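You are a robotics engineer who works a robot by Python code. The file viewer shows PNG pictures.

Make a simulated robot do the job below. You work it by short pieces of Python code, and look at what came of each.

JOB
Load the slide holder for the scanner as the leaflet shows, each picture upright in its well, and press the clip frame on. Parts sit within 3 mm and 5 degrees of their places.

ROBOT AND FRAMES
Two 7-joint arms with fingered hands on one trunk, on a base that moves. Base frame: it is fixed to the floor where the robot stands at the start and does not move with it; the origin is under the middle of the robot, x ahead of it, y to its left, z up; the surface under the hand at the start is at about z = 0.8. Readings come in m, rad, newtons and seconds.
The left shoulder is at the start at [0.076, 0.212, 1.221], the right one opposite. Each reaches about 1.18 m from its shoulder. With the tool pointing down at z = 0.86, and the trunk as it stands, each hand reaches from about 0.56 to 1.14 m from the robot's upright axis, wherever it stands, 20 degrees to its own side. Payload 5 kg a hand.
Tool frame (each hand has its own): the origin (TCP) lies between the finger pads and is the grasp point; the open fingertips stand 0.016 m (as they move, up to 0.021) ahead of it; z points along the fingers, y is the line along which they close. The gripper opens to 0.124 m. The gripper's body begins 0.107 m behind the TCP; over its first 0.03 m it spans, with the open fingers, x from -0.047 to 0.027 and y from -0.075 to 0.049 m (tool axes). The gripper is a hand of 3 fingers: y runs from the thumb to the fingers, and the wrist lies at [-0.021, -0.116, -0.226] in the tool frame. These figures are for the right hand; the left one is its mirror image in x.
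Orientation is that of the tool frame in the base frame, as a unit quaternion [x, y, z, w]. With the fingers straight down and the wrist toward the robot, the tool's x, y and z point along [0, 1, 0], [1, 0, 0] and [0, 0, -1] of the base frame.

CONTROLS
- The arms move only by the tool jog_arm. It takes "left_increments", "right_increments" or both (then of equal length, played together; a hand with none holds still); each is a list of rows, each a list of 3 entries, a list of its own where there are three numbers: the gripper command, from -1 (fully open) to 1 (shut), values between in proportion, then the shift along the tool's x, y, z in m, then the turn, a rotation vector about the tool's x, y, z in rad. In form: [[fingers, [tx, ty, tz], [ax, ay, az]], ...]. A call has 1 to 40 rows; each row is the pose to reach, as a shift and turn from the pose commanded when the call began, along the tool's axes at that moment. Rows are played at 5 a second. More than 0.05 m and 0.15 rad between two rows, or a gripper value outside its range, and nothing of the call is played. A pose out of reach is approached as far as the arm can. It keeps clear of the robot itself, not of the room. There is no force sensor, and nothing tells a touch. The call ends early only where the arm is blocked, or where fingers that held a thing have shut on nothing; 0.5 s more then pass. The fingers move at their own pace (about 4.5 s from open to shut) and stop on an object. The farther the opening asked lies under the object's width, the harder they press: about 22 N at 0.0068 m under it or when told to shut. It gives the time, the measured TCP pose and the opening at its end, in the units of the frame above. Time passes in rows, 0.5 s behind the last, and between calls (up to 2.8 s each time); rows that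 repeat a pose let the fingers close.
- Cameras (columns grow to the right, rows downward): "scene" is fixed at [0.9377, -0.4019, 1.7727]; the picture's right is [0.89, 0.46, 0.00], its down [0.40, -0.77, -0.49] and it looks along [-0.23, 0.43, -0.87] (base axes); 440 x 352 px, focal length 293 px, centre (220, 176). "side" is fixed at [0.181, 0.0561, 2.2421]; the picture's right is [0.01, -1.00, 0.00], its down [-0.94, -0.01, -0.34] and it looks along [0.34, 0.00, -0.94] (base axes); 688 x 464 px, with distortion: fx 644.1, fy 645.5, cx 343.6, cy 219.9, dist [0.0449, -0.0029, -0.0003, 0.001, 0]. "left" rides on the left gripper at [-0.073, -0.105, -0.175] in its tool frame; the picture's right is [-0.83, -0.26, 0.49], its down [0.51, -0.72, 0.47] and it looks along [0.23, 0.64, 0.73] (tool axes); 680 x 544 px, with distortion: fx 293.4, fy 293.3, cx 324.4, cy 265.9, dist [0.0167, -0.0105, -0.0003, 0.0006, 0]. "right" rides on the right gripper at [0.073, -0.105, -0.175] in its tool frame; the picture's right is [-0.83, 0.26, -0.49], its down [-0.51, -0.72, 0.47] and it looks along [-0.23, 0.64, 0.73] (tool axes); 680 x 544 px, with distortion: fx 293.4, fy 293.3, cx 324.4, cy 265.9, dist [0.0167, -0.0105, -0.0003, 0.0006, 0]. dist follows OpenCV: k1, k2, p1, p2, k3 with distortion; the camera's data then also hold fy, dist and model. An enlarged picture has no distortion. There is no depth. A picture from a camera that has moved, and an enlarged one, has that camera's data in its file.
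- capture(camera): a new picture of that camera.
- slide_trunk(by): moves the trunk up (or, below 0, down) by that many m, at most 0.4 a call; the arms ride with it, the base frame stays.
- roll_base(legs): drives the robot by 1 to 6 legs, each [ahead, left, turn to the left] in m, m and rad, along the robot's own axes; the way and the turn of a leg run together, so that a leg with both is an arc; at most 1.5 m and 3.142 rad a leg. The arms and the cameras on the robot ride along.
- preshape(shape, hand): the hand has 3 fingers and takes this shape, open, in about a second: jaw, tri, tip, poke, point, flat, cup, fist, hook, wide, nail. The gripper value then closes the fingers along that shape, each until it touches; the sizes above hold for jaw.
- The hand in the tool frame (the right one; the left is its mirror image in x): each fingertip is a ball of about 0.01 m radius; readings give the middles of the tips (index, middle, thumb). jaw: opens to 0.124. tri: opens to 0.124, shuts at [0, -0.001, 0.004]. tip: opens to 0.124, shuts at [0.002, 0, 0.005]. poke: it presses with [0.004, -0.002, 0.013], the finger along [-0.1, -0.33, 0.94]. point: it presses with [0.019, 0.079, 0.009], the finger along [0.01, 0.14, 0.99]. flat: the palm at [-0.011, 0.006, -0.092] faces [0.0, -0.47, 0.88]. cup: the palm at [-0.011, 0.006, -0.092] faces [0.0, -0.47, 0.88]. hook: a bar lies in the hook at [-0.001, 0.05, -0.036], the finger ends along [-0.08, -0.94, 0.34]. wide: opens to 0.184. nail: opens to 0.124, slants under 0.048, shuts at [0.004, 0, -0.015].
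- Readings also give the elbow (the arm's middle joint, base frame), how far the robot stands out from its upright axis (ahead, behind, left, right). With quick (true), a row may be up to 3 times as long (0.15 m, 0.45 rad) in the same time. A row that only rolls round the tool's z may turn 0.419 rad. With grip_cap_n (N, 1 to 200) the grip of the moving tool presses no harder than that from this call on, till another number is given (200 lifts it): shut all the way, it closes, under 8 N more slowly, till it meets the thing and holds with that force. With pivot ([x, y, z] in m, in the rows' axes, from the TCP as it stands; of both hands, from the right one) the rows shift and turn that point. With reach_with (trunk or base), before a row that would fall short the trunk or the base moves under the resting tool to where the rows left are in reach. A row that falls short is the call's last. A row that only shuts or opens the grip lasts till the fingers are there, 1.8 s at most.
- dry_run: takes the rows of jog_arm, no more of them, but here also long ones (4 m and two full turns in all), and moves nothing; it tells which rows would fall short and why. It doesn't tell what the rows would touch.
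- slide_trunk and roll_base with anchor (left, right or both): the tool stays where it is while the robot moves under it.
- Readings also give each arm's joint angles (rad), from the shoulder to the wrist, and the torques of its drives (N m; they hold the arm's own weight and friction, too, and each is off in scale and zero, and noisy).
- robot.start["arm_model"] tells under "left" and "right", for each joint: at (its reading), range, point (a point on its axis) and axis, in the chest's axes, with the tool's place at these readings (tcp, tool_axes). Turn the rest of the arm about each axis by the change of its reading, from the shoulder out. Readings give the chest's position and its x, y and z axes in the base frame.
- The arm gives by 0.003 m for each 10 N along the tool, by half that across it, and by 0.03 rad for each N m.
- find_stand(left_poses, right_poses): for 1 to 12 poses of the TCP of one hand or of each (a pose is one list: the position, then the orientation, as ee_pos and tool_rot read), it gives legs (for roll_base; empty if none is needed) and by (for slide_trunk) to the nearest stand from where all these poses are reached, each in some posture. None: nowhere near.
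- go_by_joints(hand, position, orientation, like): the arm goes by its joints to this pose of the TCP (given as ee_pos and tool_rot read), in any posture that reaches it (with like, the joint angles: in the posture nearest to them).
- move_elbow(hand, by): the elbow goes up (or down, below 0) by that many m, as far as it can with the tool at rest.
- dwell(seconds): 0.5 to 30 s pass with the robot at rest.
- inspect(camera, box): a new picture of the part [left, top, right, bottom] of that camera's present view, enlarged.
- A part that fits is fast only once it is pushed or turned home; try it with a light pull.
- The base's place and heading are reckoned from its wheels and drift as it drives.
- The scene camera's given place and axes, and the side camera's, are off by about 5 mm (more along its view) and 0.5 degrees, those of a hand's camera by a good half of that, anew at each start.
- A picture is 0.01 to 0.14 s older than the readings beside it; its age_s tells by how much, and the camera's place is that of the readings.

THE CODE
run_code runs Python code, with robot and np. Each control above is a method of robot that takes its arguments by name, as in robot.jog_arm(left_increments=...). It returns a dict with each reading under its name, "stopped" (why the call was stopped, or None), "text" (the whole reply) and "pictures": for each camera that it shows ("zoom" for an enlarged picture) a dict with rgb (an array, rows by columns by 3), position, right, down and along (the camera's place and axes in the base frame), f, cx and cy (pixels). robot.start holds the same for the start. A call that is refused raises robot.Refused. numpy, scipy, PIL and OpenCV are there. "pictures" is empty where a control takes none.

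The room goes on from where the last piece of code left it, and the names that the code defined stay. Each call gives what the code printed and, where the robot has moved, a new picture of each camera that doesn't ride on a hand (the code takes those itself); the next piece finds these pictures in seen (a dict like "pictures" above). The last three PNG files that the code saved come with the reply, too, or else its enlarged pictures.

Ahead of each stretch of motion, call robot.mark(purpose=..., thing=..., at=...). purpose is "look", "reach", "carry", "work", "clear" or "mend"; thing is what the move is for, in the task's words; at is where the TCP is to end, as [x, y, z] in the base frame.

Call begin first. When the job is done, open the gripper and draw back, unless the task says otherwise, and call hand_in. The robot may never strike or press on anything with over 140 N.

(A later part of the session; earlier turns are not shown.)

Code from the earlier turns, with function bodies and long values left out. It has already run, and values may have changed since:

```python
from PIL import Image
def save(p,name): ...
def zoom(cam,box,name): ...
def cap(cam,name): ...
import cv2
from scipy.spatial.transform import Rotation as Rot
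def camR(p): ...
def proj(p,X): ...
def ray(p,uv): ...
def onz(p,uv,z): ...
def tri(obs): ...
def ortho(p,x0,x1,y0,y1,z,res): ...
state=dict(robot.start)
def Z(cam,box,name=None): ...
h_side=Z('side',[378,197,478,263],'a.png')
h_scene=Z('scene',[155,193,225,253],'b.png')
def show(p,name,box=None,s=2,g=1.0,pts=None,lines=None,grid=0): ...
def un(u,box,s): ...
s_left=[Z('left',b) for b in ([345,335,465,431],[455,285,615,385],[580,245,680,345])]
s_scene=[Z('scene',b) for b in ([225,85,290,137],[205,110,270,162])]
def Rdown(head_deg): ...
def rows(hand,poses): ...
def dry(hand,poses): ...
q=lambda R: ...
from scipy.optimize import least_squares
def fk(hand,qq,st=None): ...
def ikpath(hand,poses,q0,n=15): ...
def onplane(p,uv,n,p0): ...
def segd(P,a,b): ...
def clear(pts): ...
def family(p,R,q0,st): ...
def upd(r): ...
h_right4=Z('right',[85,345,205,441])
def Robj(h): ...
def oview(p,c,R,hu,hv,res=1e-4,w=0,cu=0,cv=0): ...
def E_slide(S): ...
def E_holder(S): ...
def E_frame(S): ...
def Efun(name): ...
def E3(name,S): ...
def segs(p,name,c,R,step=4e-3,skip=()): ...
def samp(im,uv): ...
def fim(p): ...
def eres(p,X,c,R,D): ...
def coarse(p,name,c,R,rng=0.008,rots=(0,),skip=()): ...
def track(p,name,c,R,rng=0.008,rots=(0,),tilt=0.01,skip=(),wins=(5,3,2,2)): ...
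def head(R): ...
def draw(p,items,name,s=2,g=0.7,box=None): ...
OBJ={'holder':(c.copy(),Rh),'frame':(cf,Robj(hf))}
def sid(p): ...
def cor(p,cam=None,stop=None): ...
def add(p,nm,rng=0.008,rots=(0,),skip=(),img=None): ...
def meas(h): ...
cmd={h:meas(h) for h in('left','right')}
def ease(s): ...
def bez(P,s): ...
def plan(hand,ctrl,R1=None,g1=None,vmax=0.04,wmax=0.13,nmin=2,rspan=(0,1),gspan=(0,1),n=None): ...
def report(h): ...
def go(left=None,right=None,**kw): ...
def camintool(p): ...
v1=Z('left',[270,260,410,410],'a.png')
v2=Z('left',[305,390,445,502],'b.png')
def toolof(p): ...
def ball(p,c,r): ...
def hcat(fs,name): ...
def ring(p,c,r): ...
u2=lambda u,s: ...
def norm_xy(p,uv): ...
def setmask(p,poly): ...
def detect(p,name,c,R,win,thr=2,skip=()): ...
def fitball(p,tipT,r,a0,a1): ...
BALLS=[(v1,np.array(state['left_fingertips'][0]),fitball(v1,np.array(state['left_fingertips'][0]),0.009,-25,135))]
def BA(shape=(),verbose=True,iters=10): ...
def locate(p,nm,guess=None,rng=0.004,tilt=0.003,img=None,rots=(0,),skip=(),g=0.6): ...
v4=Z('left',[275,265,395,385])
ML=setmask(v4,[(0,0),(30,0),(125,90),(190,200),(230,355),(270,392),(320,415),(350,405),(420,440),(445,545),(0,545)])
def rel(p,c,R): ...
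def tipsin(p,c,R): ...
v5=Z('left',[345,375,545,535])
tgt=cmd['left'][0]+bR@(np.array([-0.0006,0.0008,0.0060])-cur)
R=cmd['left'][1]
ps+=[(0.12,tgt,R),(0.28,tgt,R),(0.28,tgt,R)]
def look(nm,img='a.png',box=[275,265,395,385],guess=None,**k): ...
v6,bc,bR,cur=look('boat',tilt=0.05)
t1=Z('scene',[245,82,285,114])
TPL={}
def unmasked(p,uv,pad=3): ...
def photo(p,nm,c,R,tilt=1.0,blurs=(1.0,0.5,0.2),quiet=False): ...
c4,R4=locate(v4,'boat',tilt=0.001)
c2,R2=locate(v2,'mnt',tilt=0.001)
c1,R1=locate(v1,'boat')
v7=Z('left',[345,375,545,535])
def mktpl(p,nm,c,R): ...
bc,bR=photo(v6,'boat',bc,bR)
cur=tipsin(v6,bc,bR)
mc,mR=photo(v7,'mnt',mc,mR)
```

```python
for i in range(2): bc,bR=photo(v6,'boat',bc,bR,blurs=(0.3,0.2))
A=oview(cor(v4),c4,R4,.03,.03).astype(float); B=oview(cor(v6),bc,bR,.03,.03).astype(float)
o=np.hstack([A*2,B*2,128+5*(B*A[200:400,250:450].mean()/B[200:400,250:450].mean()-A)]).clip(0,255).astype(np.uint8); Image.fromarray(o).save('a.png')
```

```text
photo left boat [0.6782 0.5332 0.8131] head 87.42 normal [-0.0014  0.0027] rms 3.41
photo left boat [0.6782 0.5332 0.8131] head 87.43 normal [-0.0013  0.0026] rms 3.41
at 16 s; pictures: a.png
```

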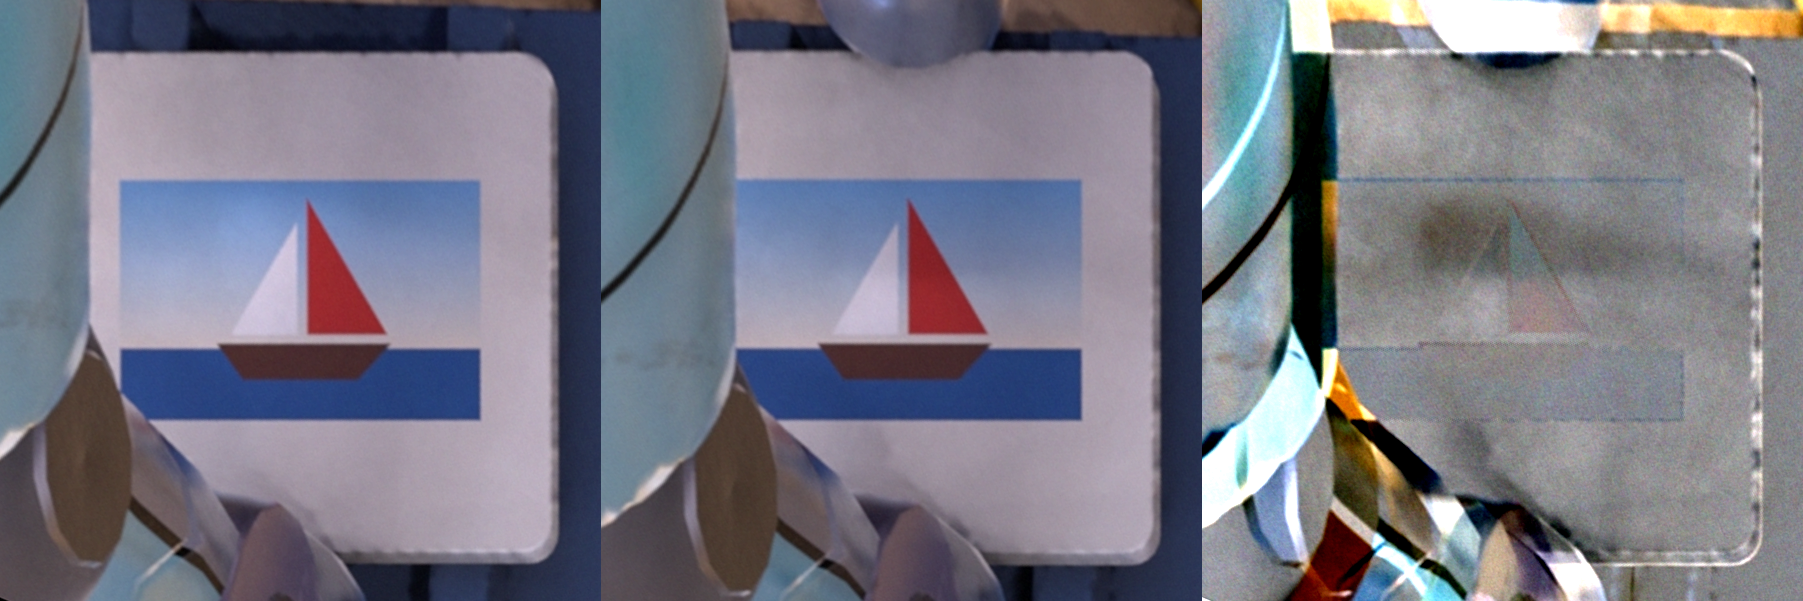

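```python
def dog(im,s): im=im.astype(np.float64); return cv2.GaussianBlur(im,(0,0),s)-cv2.GaussianBlur(im,(0,0),2.2*s)
def photo(p,nm,c,R,tilt=1.0,blurs=(0.8,0.4,0.22),quiet=False):
    tp_,X0,uv0,ppm0=TPL[nm]; pc=cor(p); ppm=p['f']/np.linalg.norm(c-pc['position'])/1000
    for b in blurs:
        st=5 if b>0.3 else 2
        ok=unmasked(p,proj(pc,X0@R.T+c),int(4*b*ppm)+2)&unmasked(tp_,uv0,int(4*b*ppm0)+1); X=X0[ok][::st]
        T=samp(dog(tp_['rgb'],b*ppm0),uv0[ok][::st]); im=dog(p['rgb'],b*ppm); Q=np.linalg.qr(T)[0]
        sd=samp(im,proj(pc,X@R.T+c)).std()
        def f(x):
            R2=Rot.from_rotvec(x[3:]*1e-2).as_matrix()@R
            I=samp(im,proj(pc,X@R2.T+c+x[:3]*1e-3)); e=(I-Q@(Q.T@I)).ravel()
            return np.r_[e*30/I.std(),R2[:2,2]/tilt*30]
        x=np.zeros(6)
        for it in range(20):
            r=f(x); J=np.stack([(f(x+d*.02)-f(x-d*.02))/.04 for d in np.eye(6)],1); w=1/np.sqrt(1+(r/15)**2); w[-2:]=1
            H=J.T@(J*w[:,None]); dx=-np.linalg.solve(H+np.eye(6)*(300 if b>.3 else 1),J.T@(w*r)); x+=dx
            if np.abs(dx).max()<.01: break
        c=c+x[:3]*1e-3; R=Rot.from_rotvec(x[3:]*1e-2).as_matrix()@R
    if not quiet: print('photo',p['cam'],nm,c,'head %.2f'%head(R),'normal',R[:2,2],'rms %.2f'%r.std())
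    return c,R
photo(v1,'boat',c1,R1); print(c1)
bc,bR=photo(v6,'boat',bc,bR); cur=tipsin(v6,bc,bR)
HELD=rel(v6,bc,bR)
def held(nm,hand='left',img='a.png',box=[275,265,395,385]):
    global HELD
    v=Z(hand,box); v['mask']=ML; tp,tR=toolof(v); c,R=photo(v,nm,tp+tR@HELD[0],tR@HELD[1]); tipsin(v,c,R); HELD=rel(v,c,R)
    if img: draw(cor(v),[(nm,c,R,None)],img,s=1.5,g=0.6)
    return v,c,R
robot.mark(purpose='carry',thing='sailboat slide',at=[0.678,-0.074,0.815])
p0=cmd['left'][0]
r=go(left=plan('left',[p0+[0,0,0.03]],n=4))
v,bc,bR=held('boat')
```

```text
photo left boat [0.6784 0.5318 0.8151] head 87.57 normal [-0.0019 -0.0002] rms 4.65
[0.6785 0.5316 0.8155]
photo left boat [0.6784 0.533  0.8135] head 87.35 normal [-0.0017  0.0004] rms 3.49
  tcp in obj mm [ 0.36 -1.67  7.21] tips [[1.4, 31.3, 2.1], [-12.7, -6.5, 71.7], [-0.2, -34.1, 4.1]] yaw diff 0.00
left t 17.7 pos [0.6781 0.5327 0.8509] err mm [-0.4  0.2  0.6] rot err mrad [-4.1 -5.9 -1.7] w 0.0475 tips [[-0.0011, 0.032, 0.0049], [0.0128, -0.0023, -0.0707], [0.0006, -0.0324, 0.0032]] elbow [0.2558, 0.3378, 0.8913] q [0.904, 0.663, 0.161, 1.567, -0.059, -1.852, 1.121] tq [30.69, 23.69, 8.73, 9.8, -0.96, 0.36, 0.29] chest [0.0591, -0.1715, 1.2311]
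photo left boat [0.6782 0.5331 0.8431] head 87.08 normal [-0.0046 -0.009 ] rms 3.53
  tcp in obj mm [ 0.4  -1.15  7.45] tips [[1.3, 30.8, 2.1], [-12.5, -2.5, 78.1], [-0.0, -33.6, 4.7]] yaw diff 0.29
at 18 s; pictures: scene, side, a.png
```

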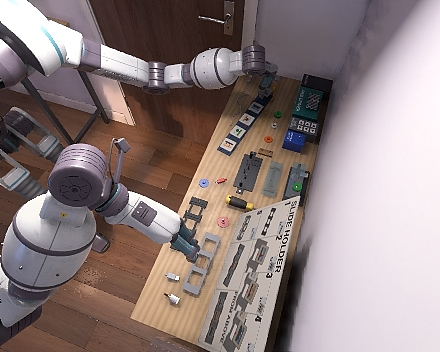

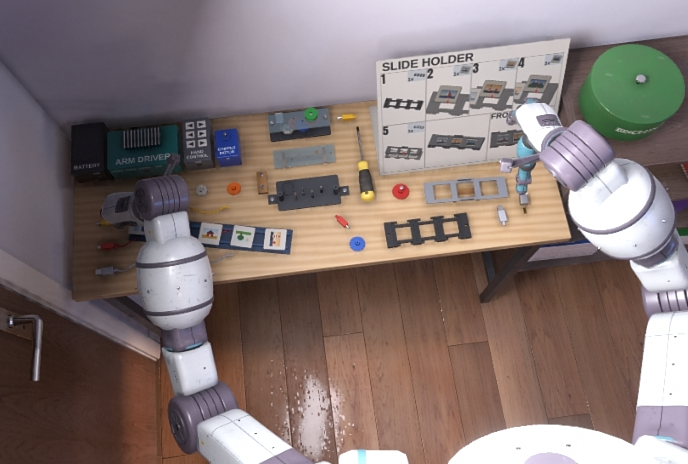

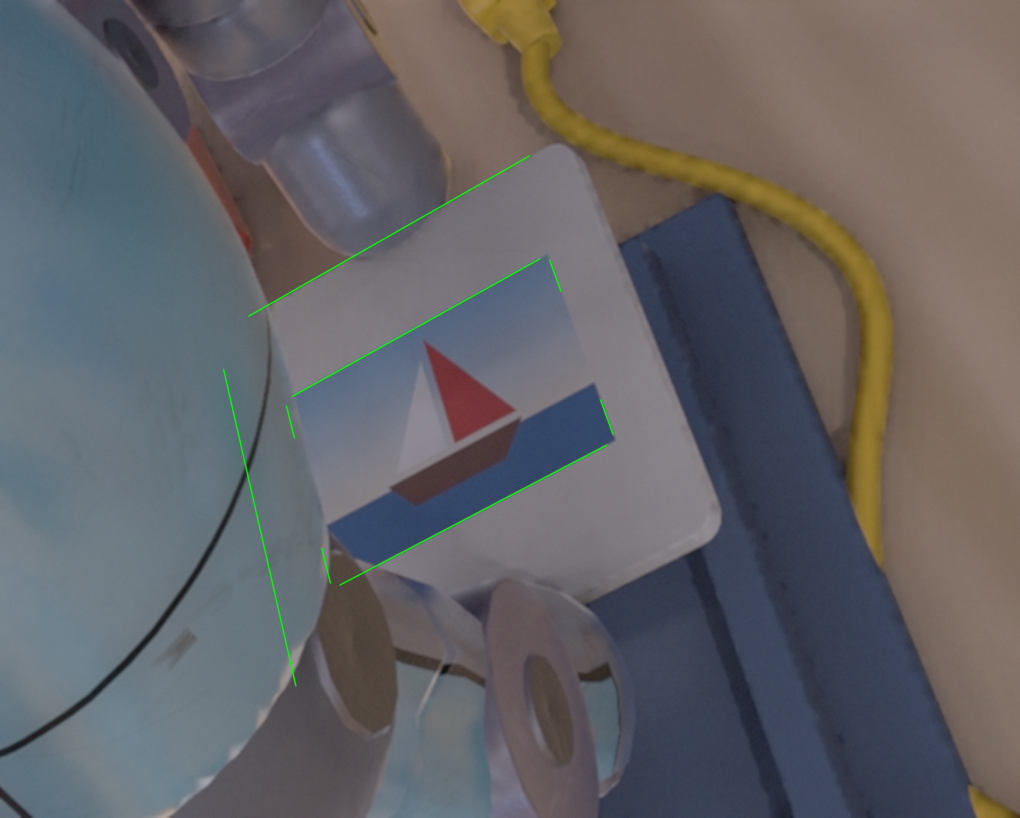

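```python
hc,hR=OBJ['holder']
def well(i,hc,hR): return hc+hR@np.array([(i-1)*0.056,0,0])
tgt=well(0,hc,hR)+hR@np.array([0.0004,-0.0012,0]); tgt[2]=0.832
p0=cmd['left'][0]
ps=plan('left',[p0+[0,-0.1,0.02],tgt+[0,0.03,0.045],tgt],Rdown(head(hR)+0.3),vmax=0.04)
print(len(ps)); d=dry('left',ps)
if 'every row is in reach' in d['text']:
    r=go(left=ps); cap('left','b.png'); v,bc,bR=held('boat'); cap('right','c.png')
```

```text
31
every row is in reach
left fingertips at the last pose, as now bent (base frame): [[0.709, -0.072, 0.828], [0.672, -0.063, 0.904], [0.644, -0.081, 0.83]]
STOPPED stopped in row 26 (left hand): the held thing left the tool; the commanded pose is now the measured one
left t 23.2 pos [ 0.6763 -0.0589  0.8448] err mm [-0.1 15.8 12.8] rot err mrad [  1.5  -1.3 119.1] w 0.044 tips [[-0.0007, 0.032, 0.0054], [0.0133, -0.0053, -0.0592], [0.0006, -0.0324, 0.0032]] elbow [0.293, 0.1777, 0.8166] q [0.923, 0.332, -0.515, 2.107, 0.045, -1.848, 0.796] tq [31.09, 1.05, 7.47, 10.13, -0.87, 0.7, 0.36] chest [0.0592, -0.1718, 1.2311]
time_s: 23.2
left_ee_pos: [0.6763, -0.0589, 0.8448]
left_tool_rot: [0.606, 0.795, 0.001, 0.0]
left_width: 0.044
left_shape: tip
left_fingertips: [[-0.0007, 0.032, 0.0054], [0.0133, -0.0053, -0.0592], [0.0006, -0.0324, 0.0032]]
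left_joint angles: [0.923, 0.332, -0.515, 2.107, 0.045, -1.848, 0.796]
left_joint torques: [31.09, 1.05, 7.47, 10.13, -0.87, 0.7, 0.36]
left_elbow: [0.293, 0.1777, 0.8166]
right_ee_pos: [0.7326, -0.2693, 1.1194]
right_tool_rot: [0.708, 0.707, 0.0, 0.0]
right_width: 0.1237
right_shape: jaw
right_fingertips: [[0.009, 0.0707, 0.0037], [-0.0156, 0.0726, 0.0048], [-0.0003, -0.0723, 0.0024]]
right_joint angles: [1.566, 0.452, -0.62, 1.988, 0.67, -2.011, 0.808]
right_joint torques: [36.91, 5.24, 13.17, 7.09, -0.89, 0.91, 0.8]
right_elbow: [0.478, -0.5745, 1.0363]
left joints allow a turn about the tool's z of: [4.363, -1.047]
trunk travel left (down, up): [-0.416, 0.147]
robot x, y, heading: [-0.0024, -0.1693, -0.004]
stands out: [0.828, 0.265, 0.436, 0.493]
chest position: [0.0592, -0.1718, 1.2311]
chest axes: [[0.8783, -0.0002, -0.4782], [0.0003, 1.0, 0.0002], [0.4782, -0.0003, 0.8783]]
stopped in row 26 (left hand): the held thing left the tool; the commanded pose is now the measured one
photo left boat [ 0.6709 -0.0635  0.8469] head 16.23 normal [-0.0794 -0.0052] rms 29.99
  tcp in obj mm [-3.03  5.53 -3.56] tips [[-1.9, 37.0, -11.4], [-15.4, 5.0, 56.1], [-4.2, -27.0, -4.3]] yaw diff -0.98
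at 23 s; pictures: scene, side, b.png, a.png, c.png
```

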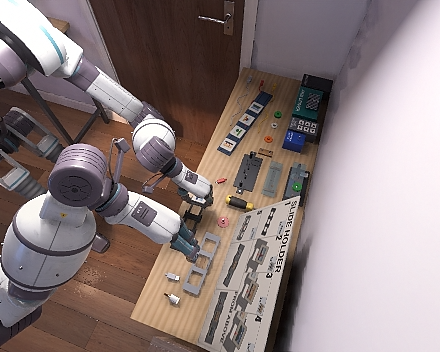

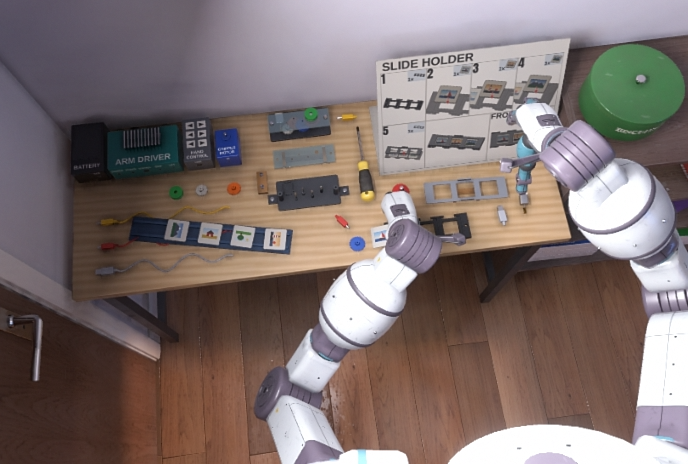

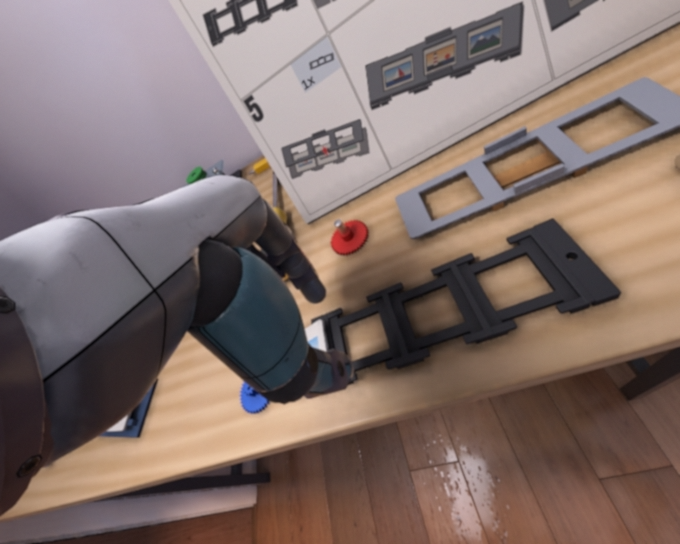

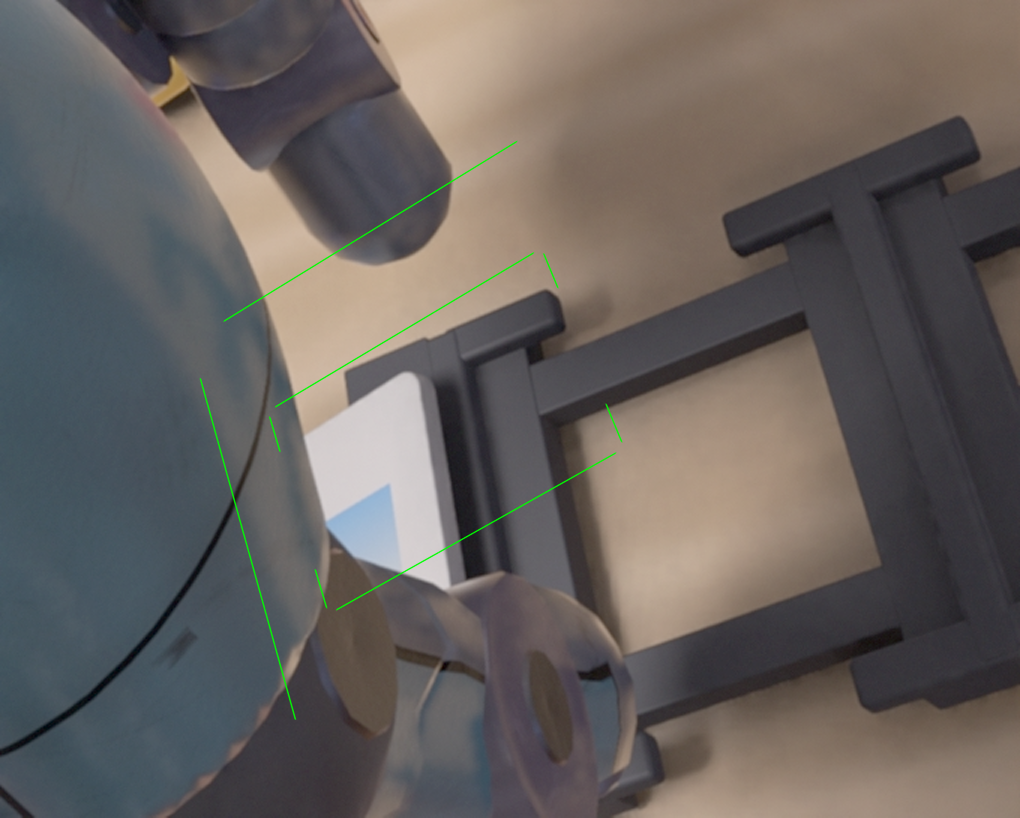

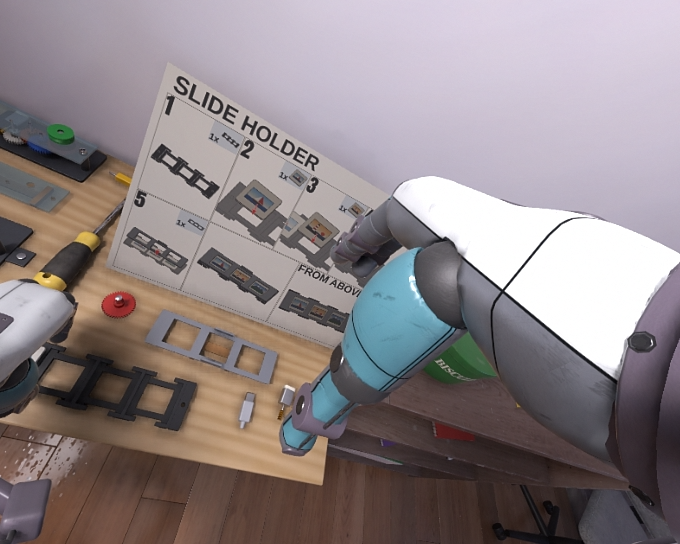

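```python
cmd['left']=meas('left')
d1=Z('side',[345,210,425,263]); show(d1,'a.png',s=2,g=0.8)
d2=Z('scene',[170,170,230,218]); show(d2,'b.png',s=2.5,g=0.8)
hv1=Z('left',[325,255,505,399]); hv1['mask']=ML; hv2=Z('left',[445,210,625,354]); fv1=Z('left',[390,70,680,302])
locate(hv1,'holder',img='c.png',rng=0.008); locate(hv2,'holder',rng=0.008); locate(fv1,'frame',rng=0.008)
hr5=Z('right',[85,345,205,441]); locate(hr5,'holder'); locate(h_right4,'holder')
```

```text
left holder [ 0.683  -0.1313  0.8082] head 8.19 normal [-0.0009 -0.0026] 106 0.25
left holder [ 0.683  -0.1313  0.8081] head 8.15 normal [0.0002 0.0023] 76 0.37
left frame [ 0.7848 -0.2251  0.8109] head 5.68 normal [-0.0011 -0.0014] 165 0.34
right holder [ 0.6853 -0.1303  0.8092] head 8.25 normal [-0.0007  0.001 ] 111 0.14
right holder [ 0.6854 -0.1303  0.8092] head 8.25 normal [0.0005 0.0011] 111 0.15
at 23 s; pictures: a.png, b.png, c.png
```

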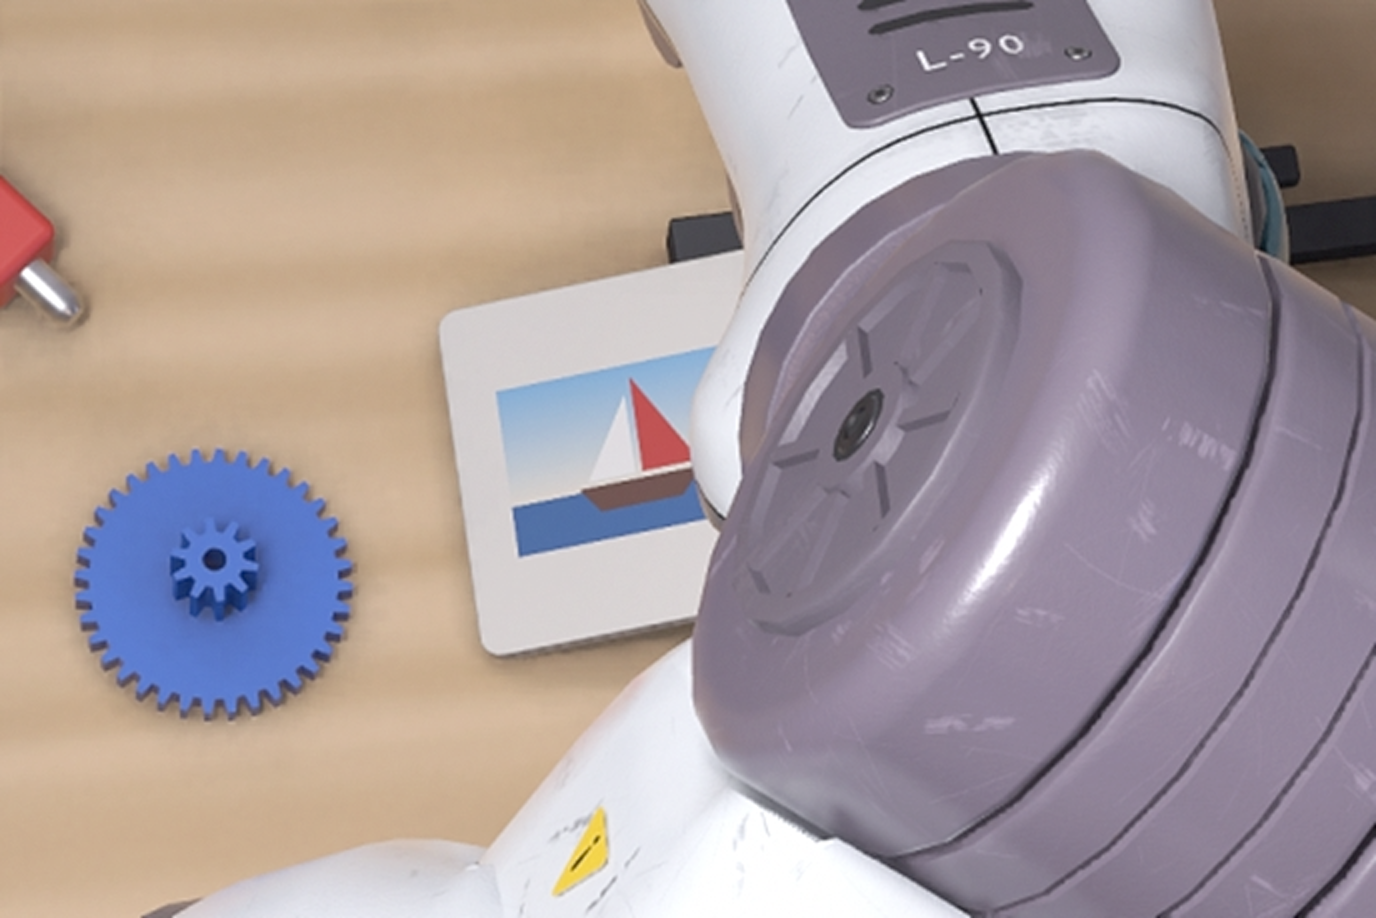

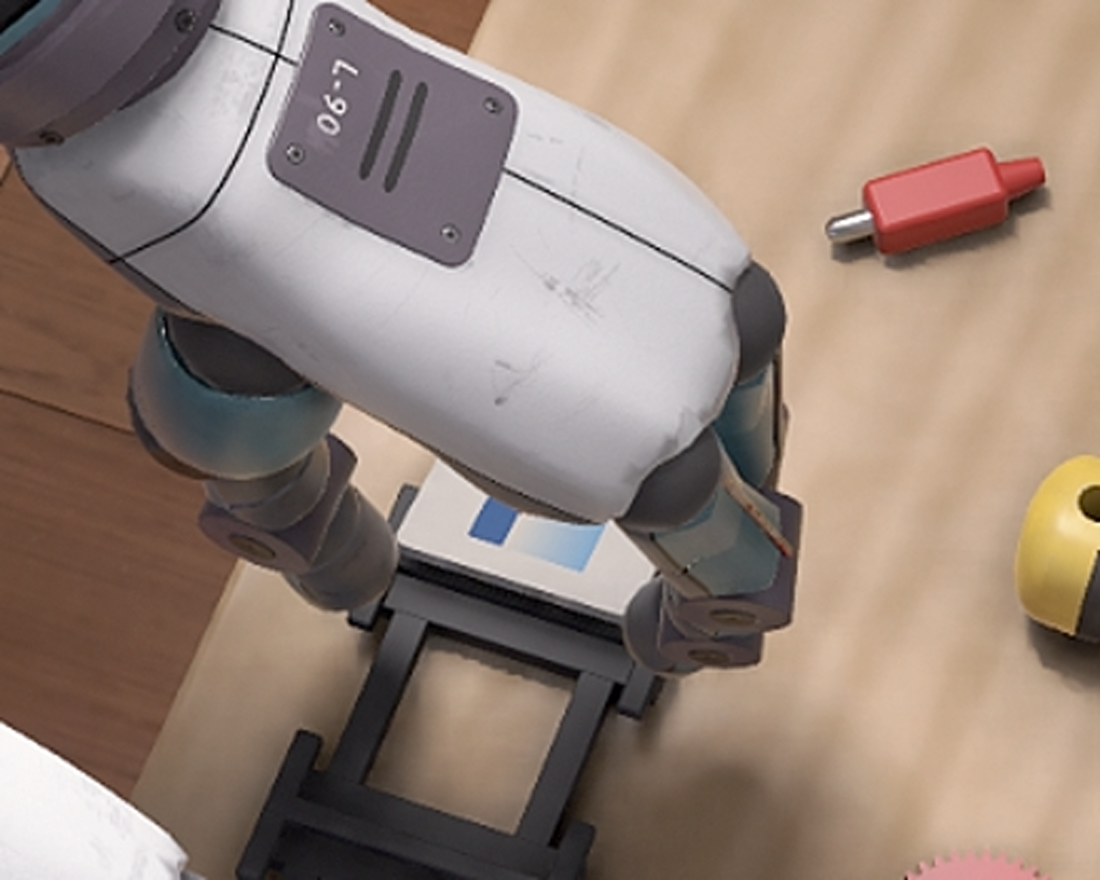

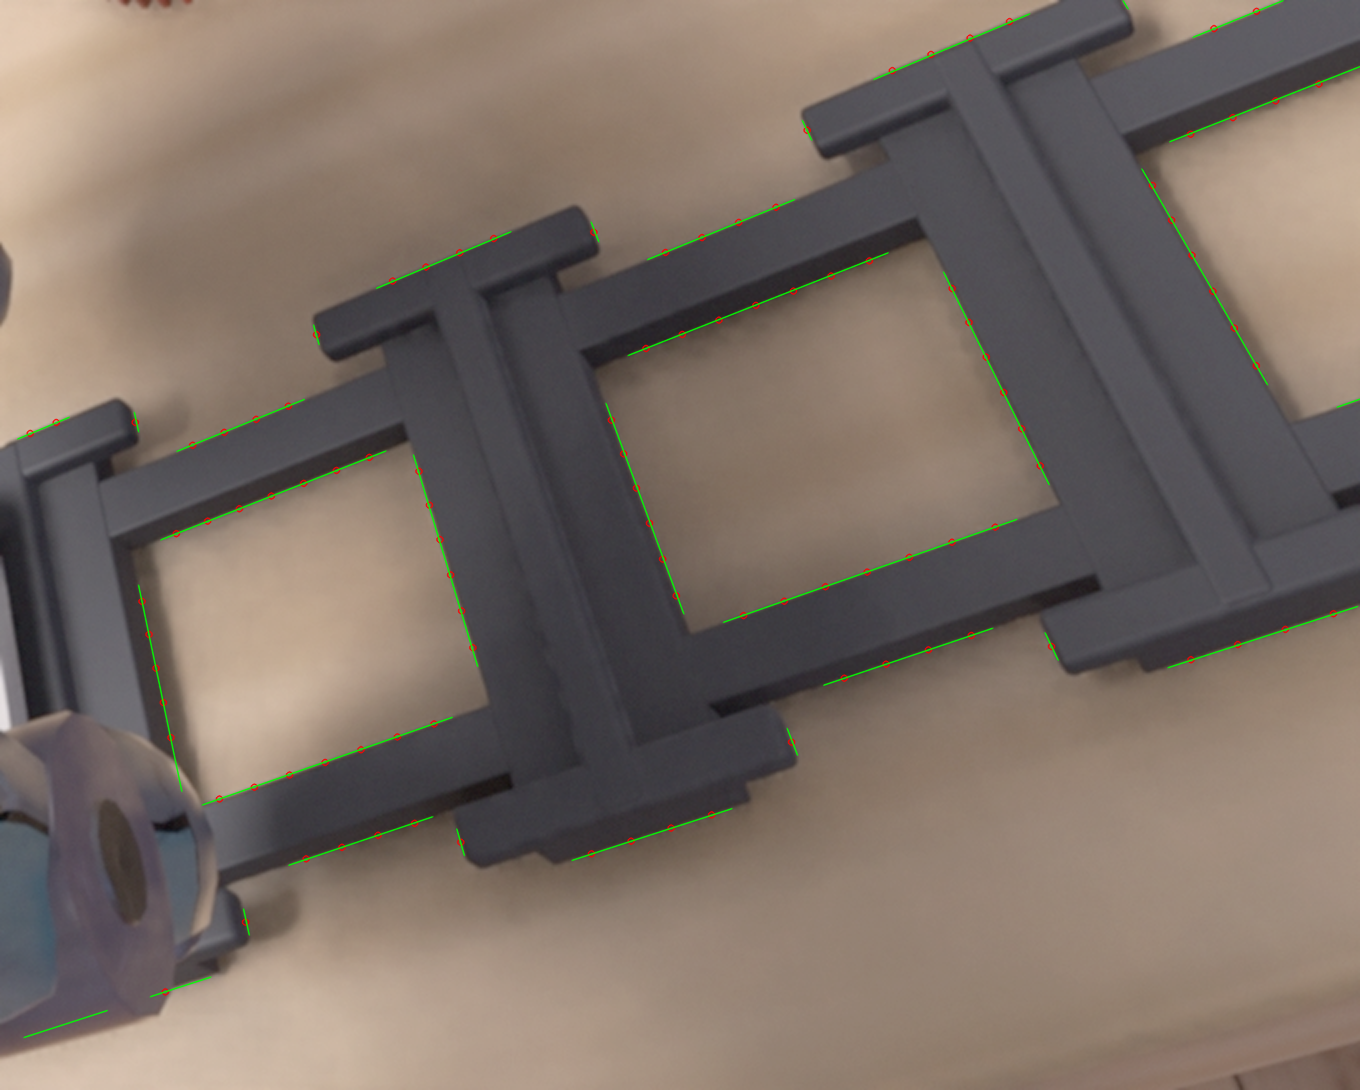

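```python
d3=Z('scene',[180,188,216,217]); 
tp,tR=toolof(v); hcL,hRL=locate(hv1,'holder',tilt=0.0005); hcS,hRS=locate(h_scene,'holder',tilt=0.0005)
# left-view frame -> scene-view frame through the holder
toS=lambda X:(X-hcL)@hRL@hRS.T+hcS
T=toS(np.array(state['left_fingertips'])@tR.T+tp)
show(d3,'a.png',s=3,g=0.6,lines=[ball(cor(d3),T[0],.009),ball(cor(d3),T[2],.011)])
show(d3,'b.png',s=3,g=0.6)
uvb=fitball(v,np.array(state['left_fingertips'][0]),0.009,-25,135)
Tl=np.array(state['left_fingertips'])@tR.T+tp
show(v,'c.png',s=2,g=0.6,lines=[ball(cor(v),Tl[0],.009),ball(cor(v),Tl[2],.011)])
```

```text
left holder [ 0.6829 -0.1313  0.8083] head 8.15 normal [-0.0001 -0.0004] 105 0.26
scene holder [ 0.6857 -0.1296  0.8091] head 8.27 normal [ 0. -0.] 168 0.11
ball pred [248.6919 125.3265] 50.463663358202844 fit [248.9906 124.2245  51.6427] r mm 9.210282684915388
at 23 s; pictures: a.png, b.png, c.png
```

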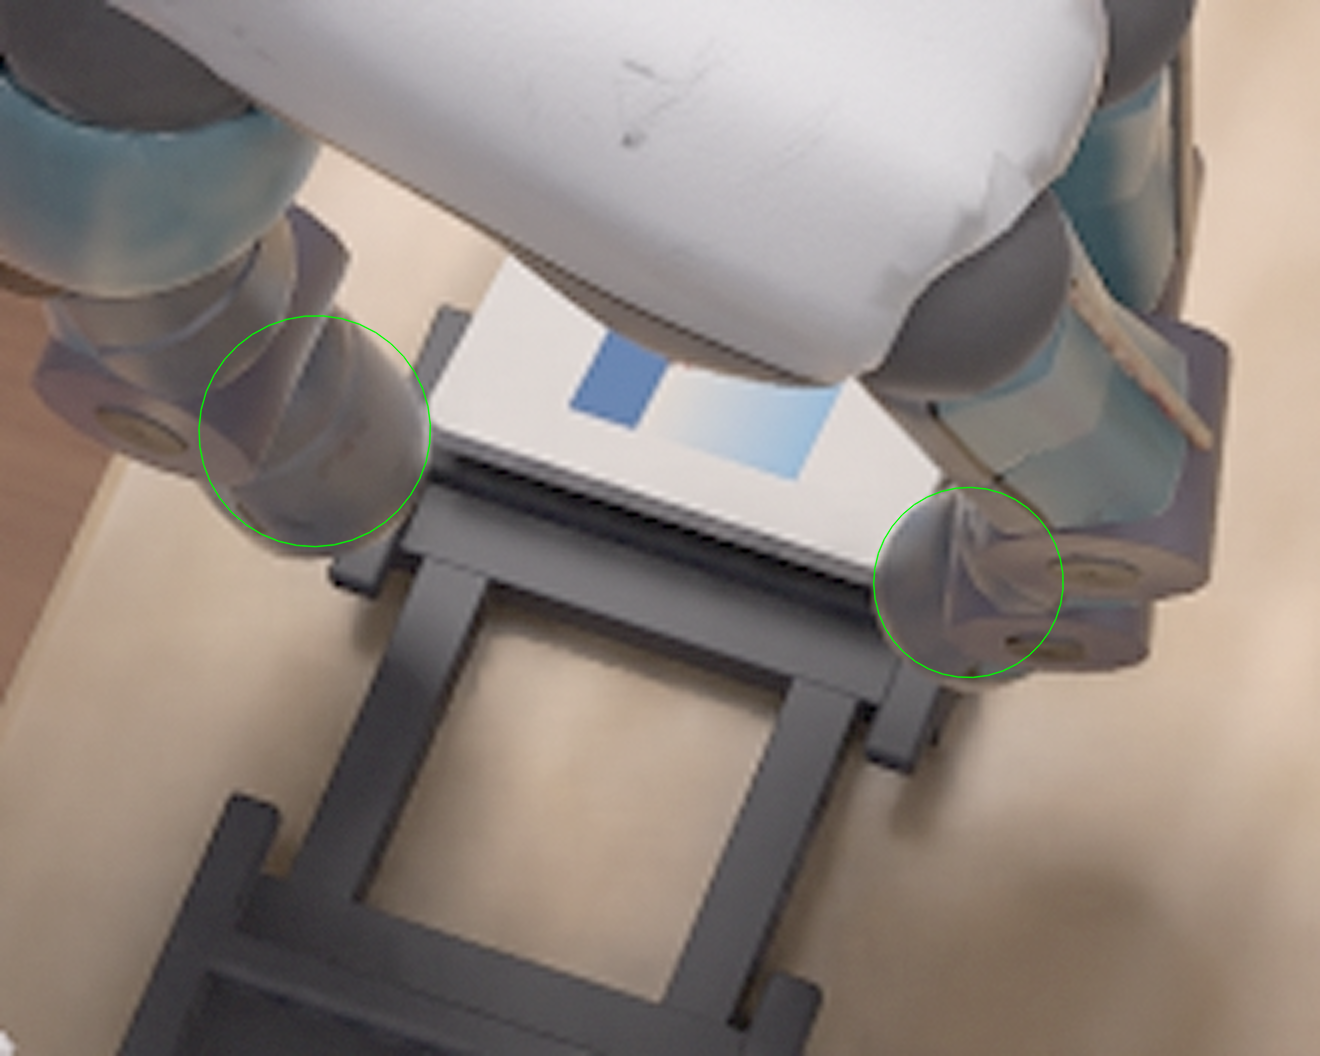

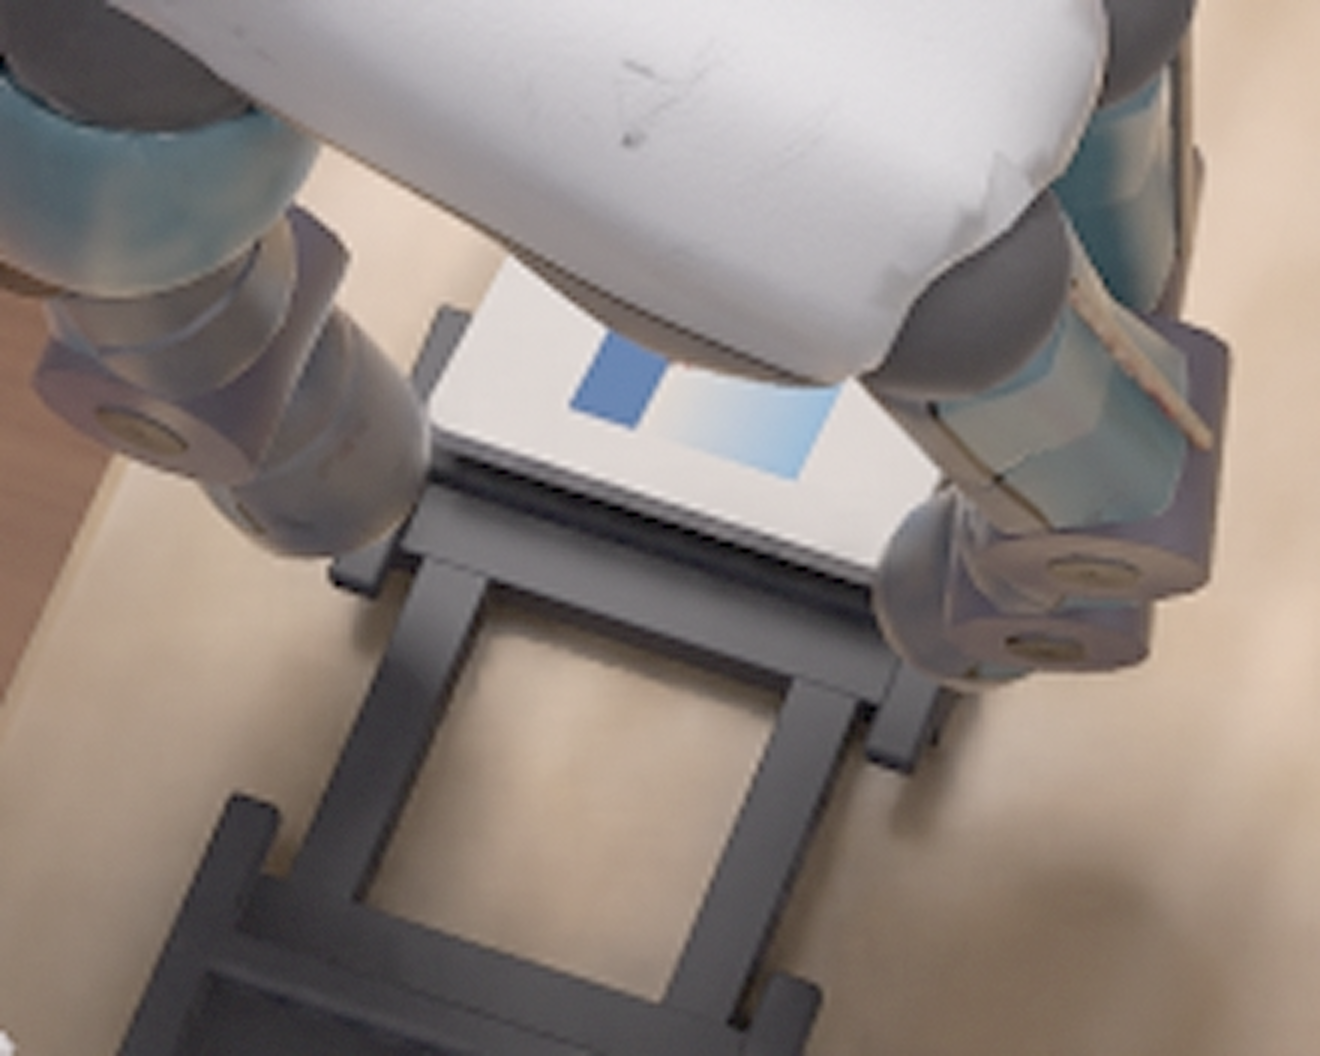

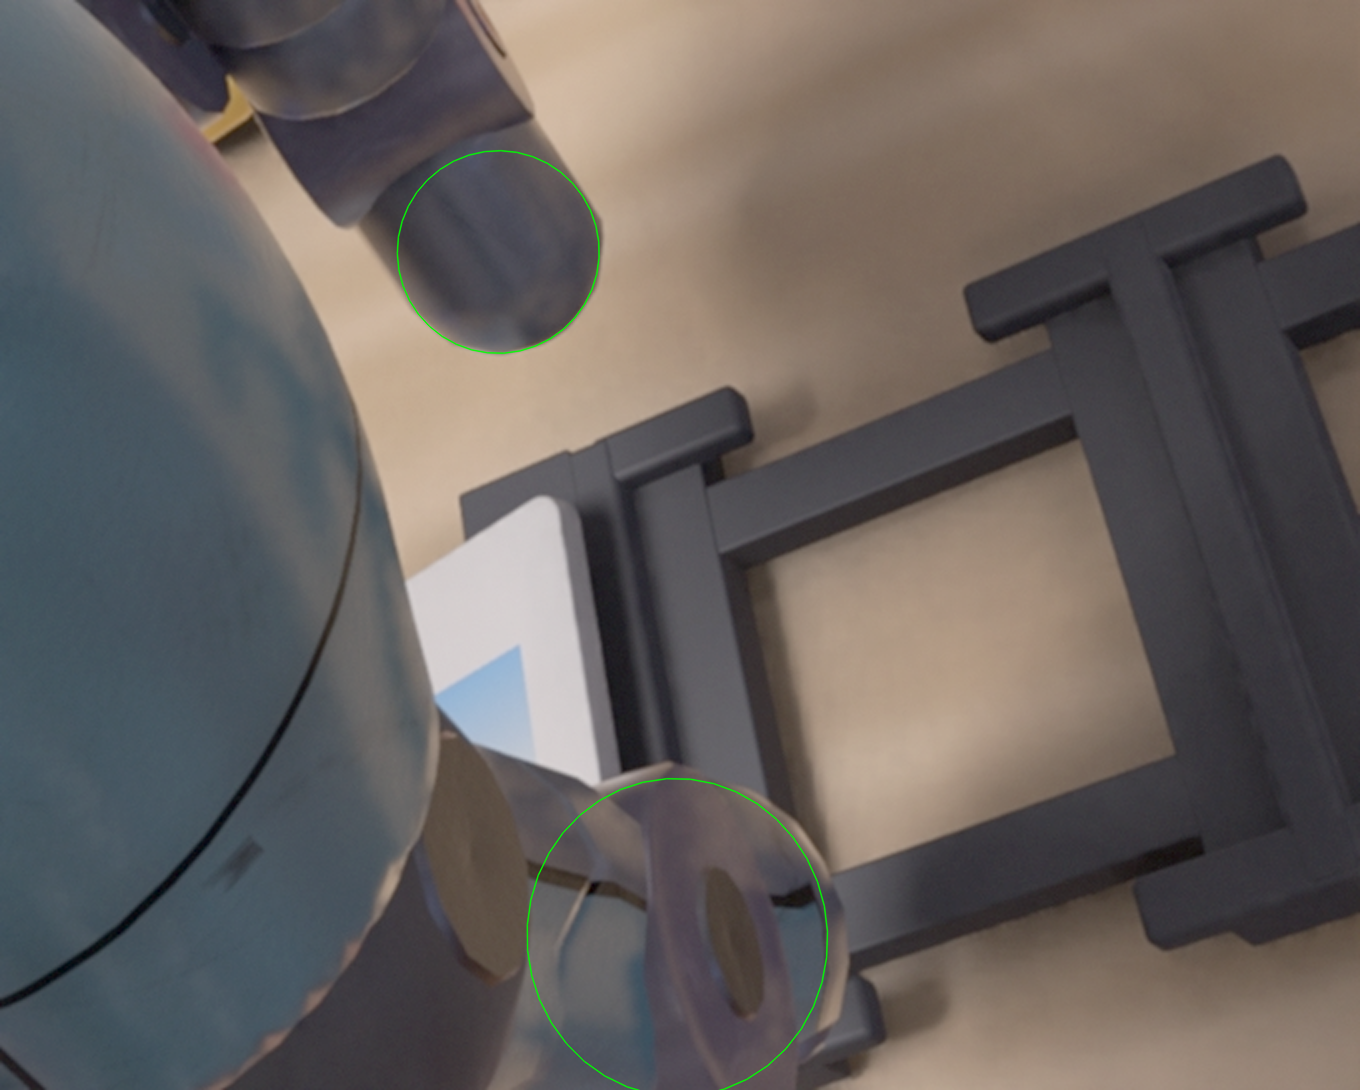

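```python
fromS=lambda X:(X-hcS)@hRS@hRL.T+hcL
ob=[(cor(d1),0,(-18,12),u2((497,391),2)),(cor(d1),0,(-18,-12),u2((519,557),2)),(cor(d1),0,(0.7,10.1),u2((632,377),2)),(cor(d3),0,(18,-12),u2((570,407),3)),(cor(d3),0,(18,12),u2((797,480),3)),(cor(v),1,(18,12),u2((520,646),2))]
def f(x):
    R=Rot.from_rotvec(x[3:]).as_matrix(); o=[]
    for p,isl,X,uv in ob:
        Xh=x[:3]+R@np.r_[X,0]*1e-3; Xw=hcL+hRL@Xh if isl else hcS+hRS@Xh; o+=list(proj(p,Xw)[0]-uv)
    return o
r_=least_squares(f,[-.11,0,0,0,-.2,0]); print(r_.x[:3]*1000,np.degrees(r_.x[3:]),np.round(r_.fun,1))
sH=(r_.x[:3],Rot.from_rotvec(r_.x[3:]).as_matrix())
print('bottom corners in holder frame',1000*(np.array([[a,b,-.003] for a in(-.025,.025) for b in(-.025,.025)])@sH[1].T+sH[0]))
for p,nm in((hv1,'holder'),(hv2,'holder'),(fv1,'frame'),(v4,'boat'),(v5,'mnt'),(v7,'mnt')): add(p,nm,0.004)
BALLS.append((v,np.array(state['left_fingertips'][0]),uvb))
print(toolof(v)[0],meas('left')[0],fk('left',state['left_joint angles'])[0]); tipsin(v,hcL,hRL)
```

```text
[-108.3782   -1.2215   -0.2893] [  4.863  -17.5247  -0.7757] [-0.4 -0.9  1.   0.9 -1.  -0.3  0.4 -0.6 -0.  -3.5  2.7 -0.7]
bottom corners in holder frame [[-131.3234  -25.2312  -12.7815]
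 [-131.3014   24.5857   -8.5061]
 [ -83.6471  -26.5403    2.2272]
 [ -83.6251   23.2766    6.5025]]
   left holder [-2.6 -1.7 -0.6] 8.20 106 0.25
   left holder [-2.6 -1.7 -0.7] 8.14 76 0.37
   left frame [-2.6 -1.9 -0.8] 5.68 165 0.34
   left boat [-0.7  0.2 -1.5] 87.71 28 0.17
   left mnt [-0.7  0.4 -1.9] -96.30 22 0.10
   left mnt [-0.7 -1.  -1.1] -96.39 18 0.08
[ 0.6756 -0.0591  0.8437] [ 0.6763 -0.0589  0.8448] [ 0.6775 -0.0593  0.8438]
  tcp in obj mm [-72.52   2.99  35.37] tips [[-75.8, 34.8, 30.0], [-85.0, -4.0, 94.6], [-69.1, -29.2, 32.1]] yaw diff 7.10
at 23 s; pictures: none, as the robot has not moved
```

```python
hcD,hRD=locate(h_side,'holder',tilt=0.0005)
FR={'side':(hcD,hRD),'scene':(hcS,hRS),'left':(hcL,hRL)}
def f(x):
    R=Rot.from_rotvec(x[3:]).as_matrix(); o=[]
    for p,isl,X,uv in ob:
        Xh=x[:3]+R@np.r_[X,0]*1e-3; a,b=FR[p['cam']]; o+=list(proj(p,a+b@Xh)[0]-uv)
    B=np.array([[-.0247,b,-.003] for b in(-.022,.022)])@R.T+x[:3]
    return np.r_[o,(B[:,2]+.0077)*3000,((np.array([-.0988,0,0])-x[:3])@R[:,2]+.003)*3000]
r_=least_squares(f,[-.11,0,0,0,-.2,0],loss='soft_l1'); print(r_.x[:3]*1000,np.degrees(r_.x[3:]),np.round(r_.fun,1))
sH=(r_.x[:3],Rot.from_rotvec(r_.x[3:]).as_matrix())
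def outline(p,c,R,hu=25,hv=25,w=0): return proj(p,np.array([[-hu,-hv,w],[hu,-hv,w],[hu,hv,w],[-hu,hv,w],[-hu,-hv,w]])*1e-3@R.T+c)
for p,n,s in((d1,'/tmp/1.png',1.2),(d3,'/tmp/2.png',1.6),(v,'/tmp/3.png',1)):
    a,b=FR[p['cam']]; c_,R_=a+b@sH[0],b@sH[1]; show(p,n,s=s,lines=[outline(cor(p),c_,R_),outline(cor(p),c_,R_,18,12)])
hcat(['/tmp/1.png','/tmp/2.png','/tmp/3.png'],'e.png')
z=Z('right',[0,320,80,384],'a.png')
```

```text
side holder [ 0.6857 -0.1296  0.8086] head 8.24 normal [-0.0003 -0.    ] 172 0.16
[-108.2947   -1.4795    0.9316] [  0.2013 -13.4213  -0.3302] [-0.8 -0.   0.5 -0.1 -0.5  0.5 -0.1 -0.9  0.  -0.5  7.5 -0.8 -0.3  0.2 -0.3]
at 23 s; pictures: a.png
```

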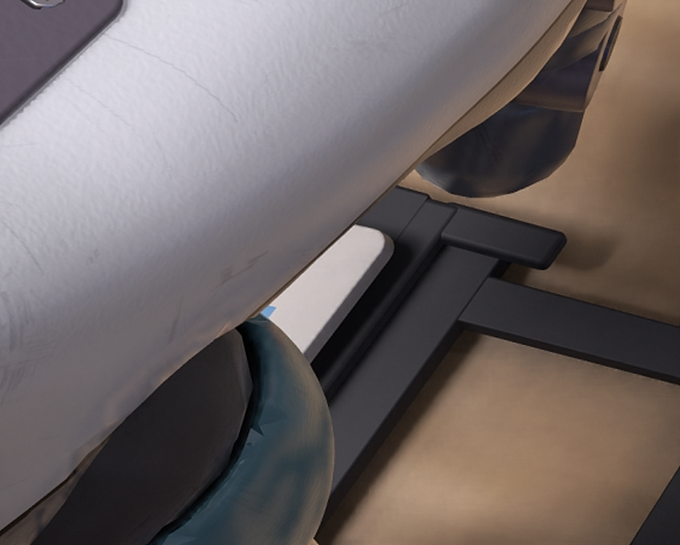

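View /workdir/runs/start0/e.png

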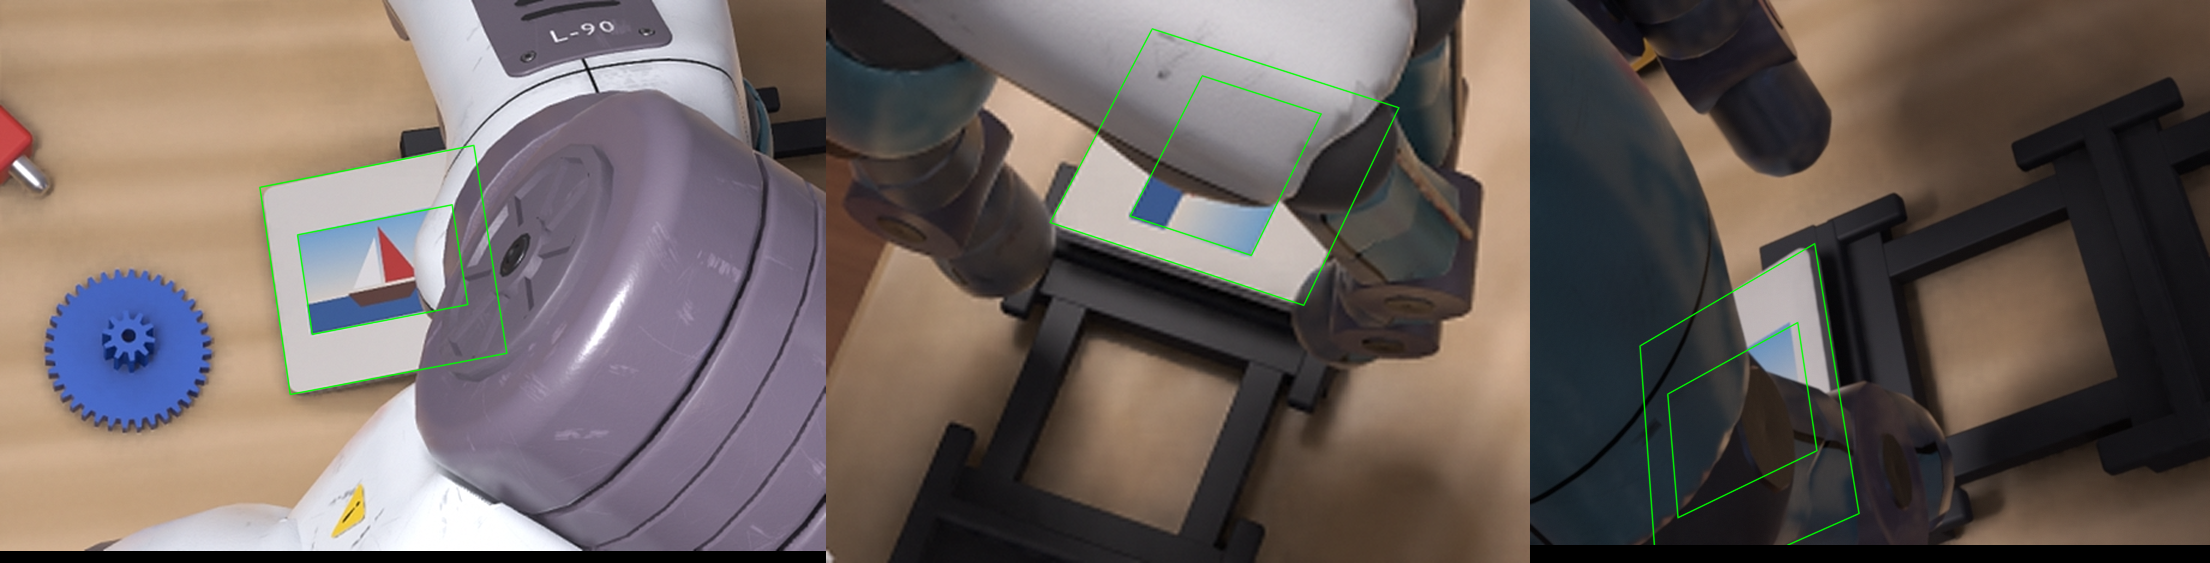

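```python
vb=Z('left',[275,265,395,385]); vb['mask']=ML
print(v['position'],hv1['position'],vb['position'],v['age_s'],hv1['age_s'])
locate(v,'holder'); locate(vb,'holder'); locate(d3,'holder',rng=0.002)
a,b=FR['left']; c_,R_=a+b@sH[0],b@sH[1]; show(vb,'a.png',s=1.5,g=.6,lines=[outline(cor(vb),c_,R_),outline(cor(vb),c_,R_,18,12),outline(cor(vb),c_,R_,w=-3)])
```

```text
[ 0.5932 -0.1573  1.0195] [ 0.5932 -0.1573  1.0195] [ 0.5932 -0.1573  1.0195] 0.013 0.013
left holder [ 0.683  -0.1313  0.8082] head 8.28 normal [-0.0011 -0.0052] 52 0.41
left holder [ 0.683  -0.1313  0.8082] head 8.27 normal [-0.0012 -0.005 ] 52 0.39
scene holder [ 0.6853 -0.1274  0.8076] head 8.45 normal [-0.0008 -0.    ] 34 0.43
at 23 s; pictures: a.png
```

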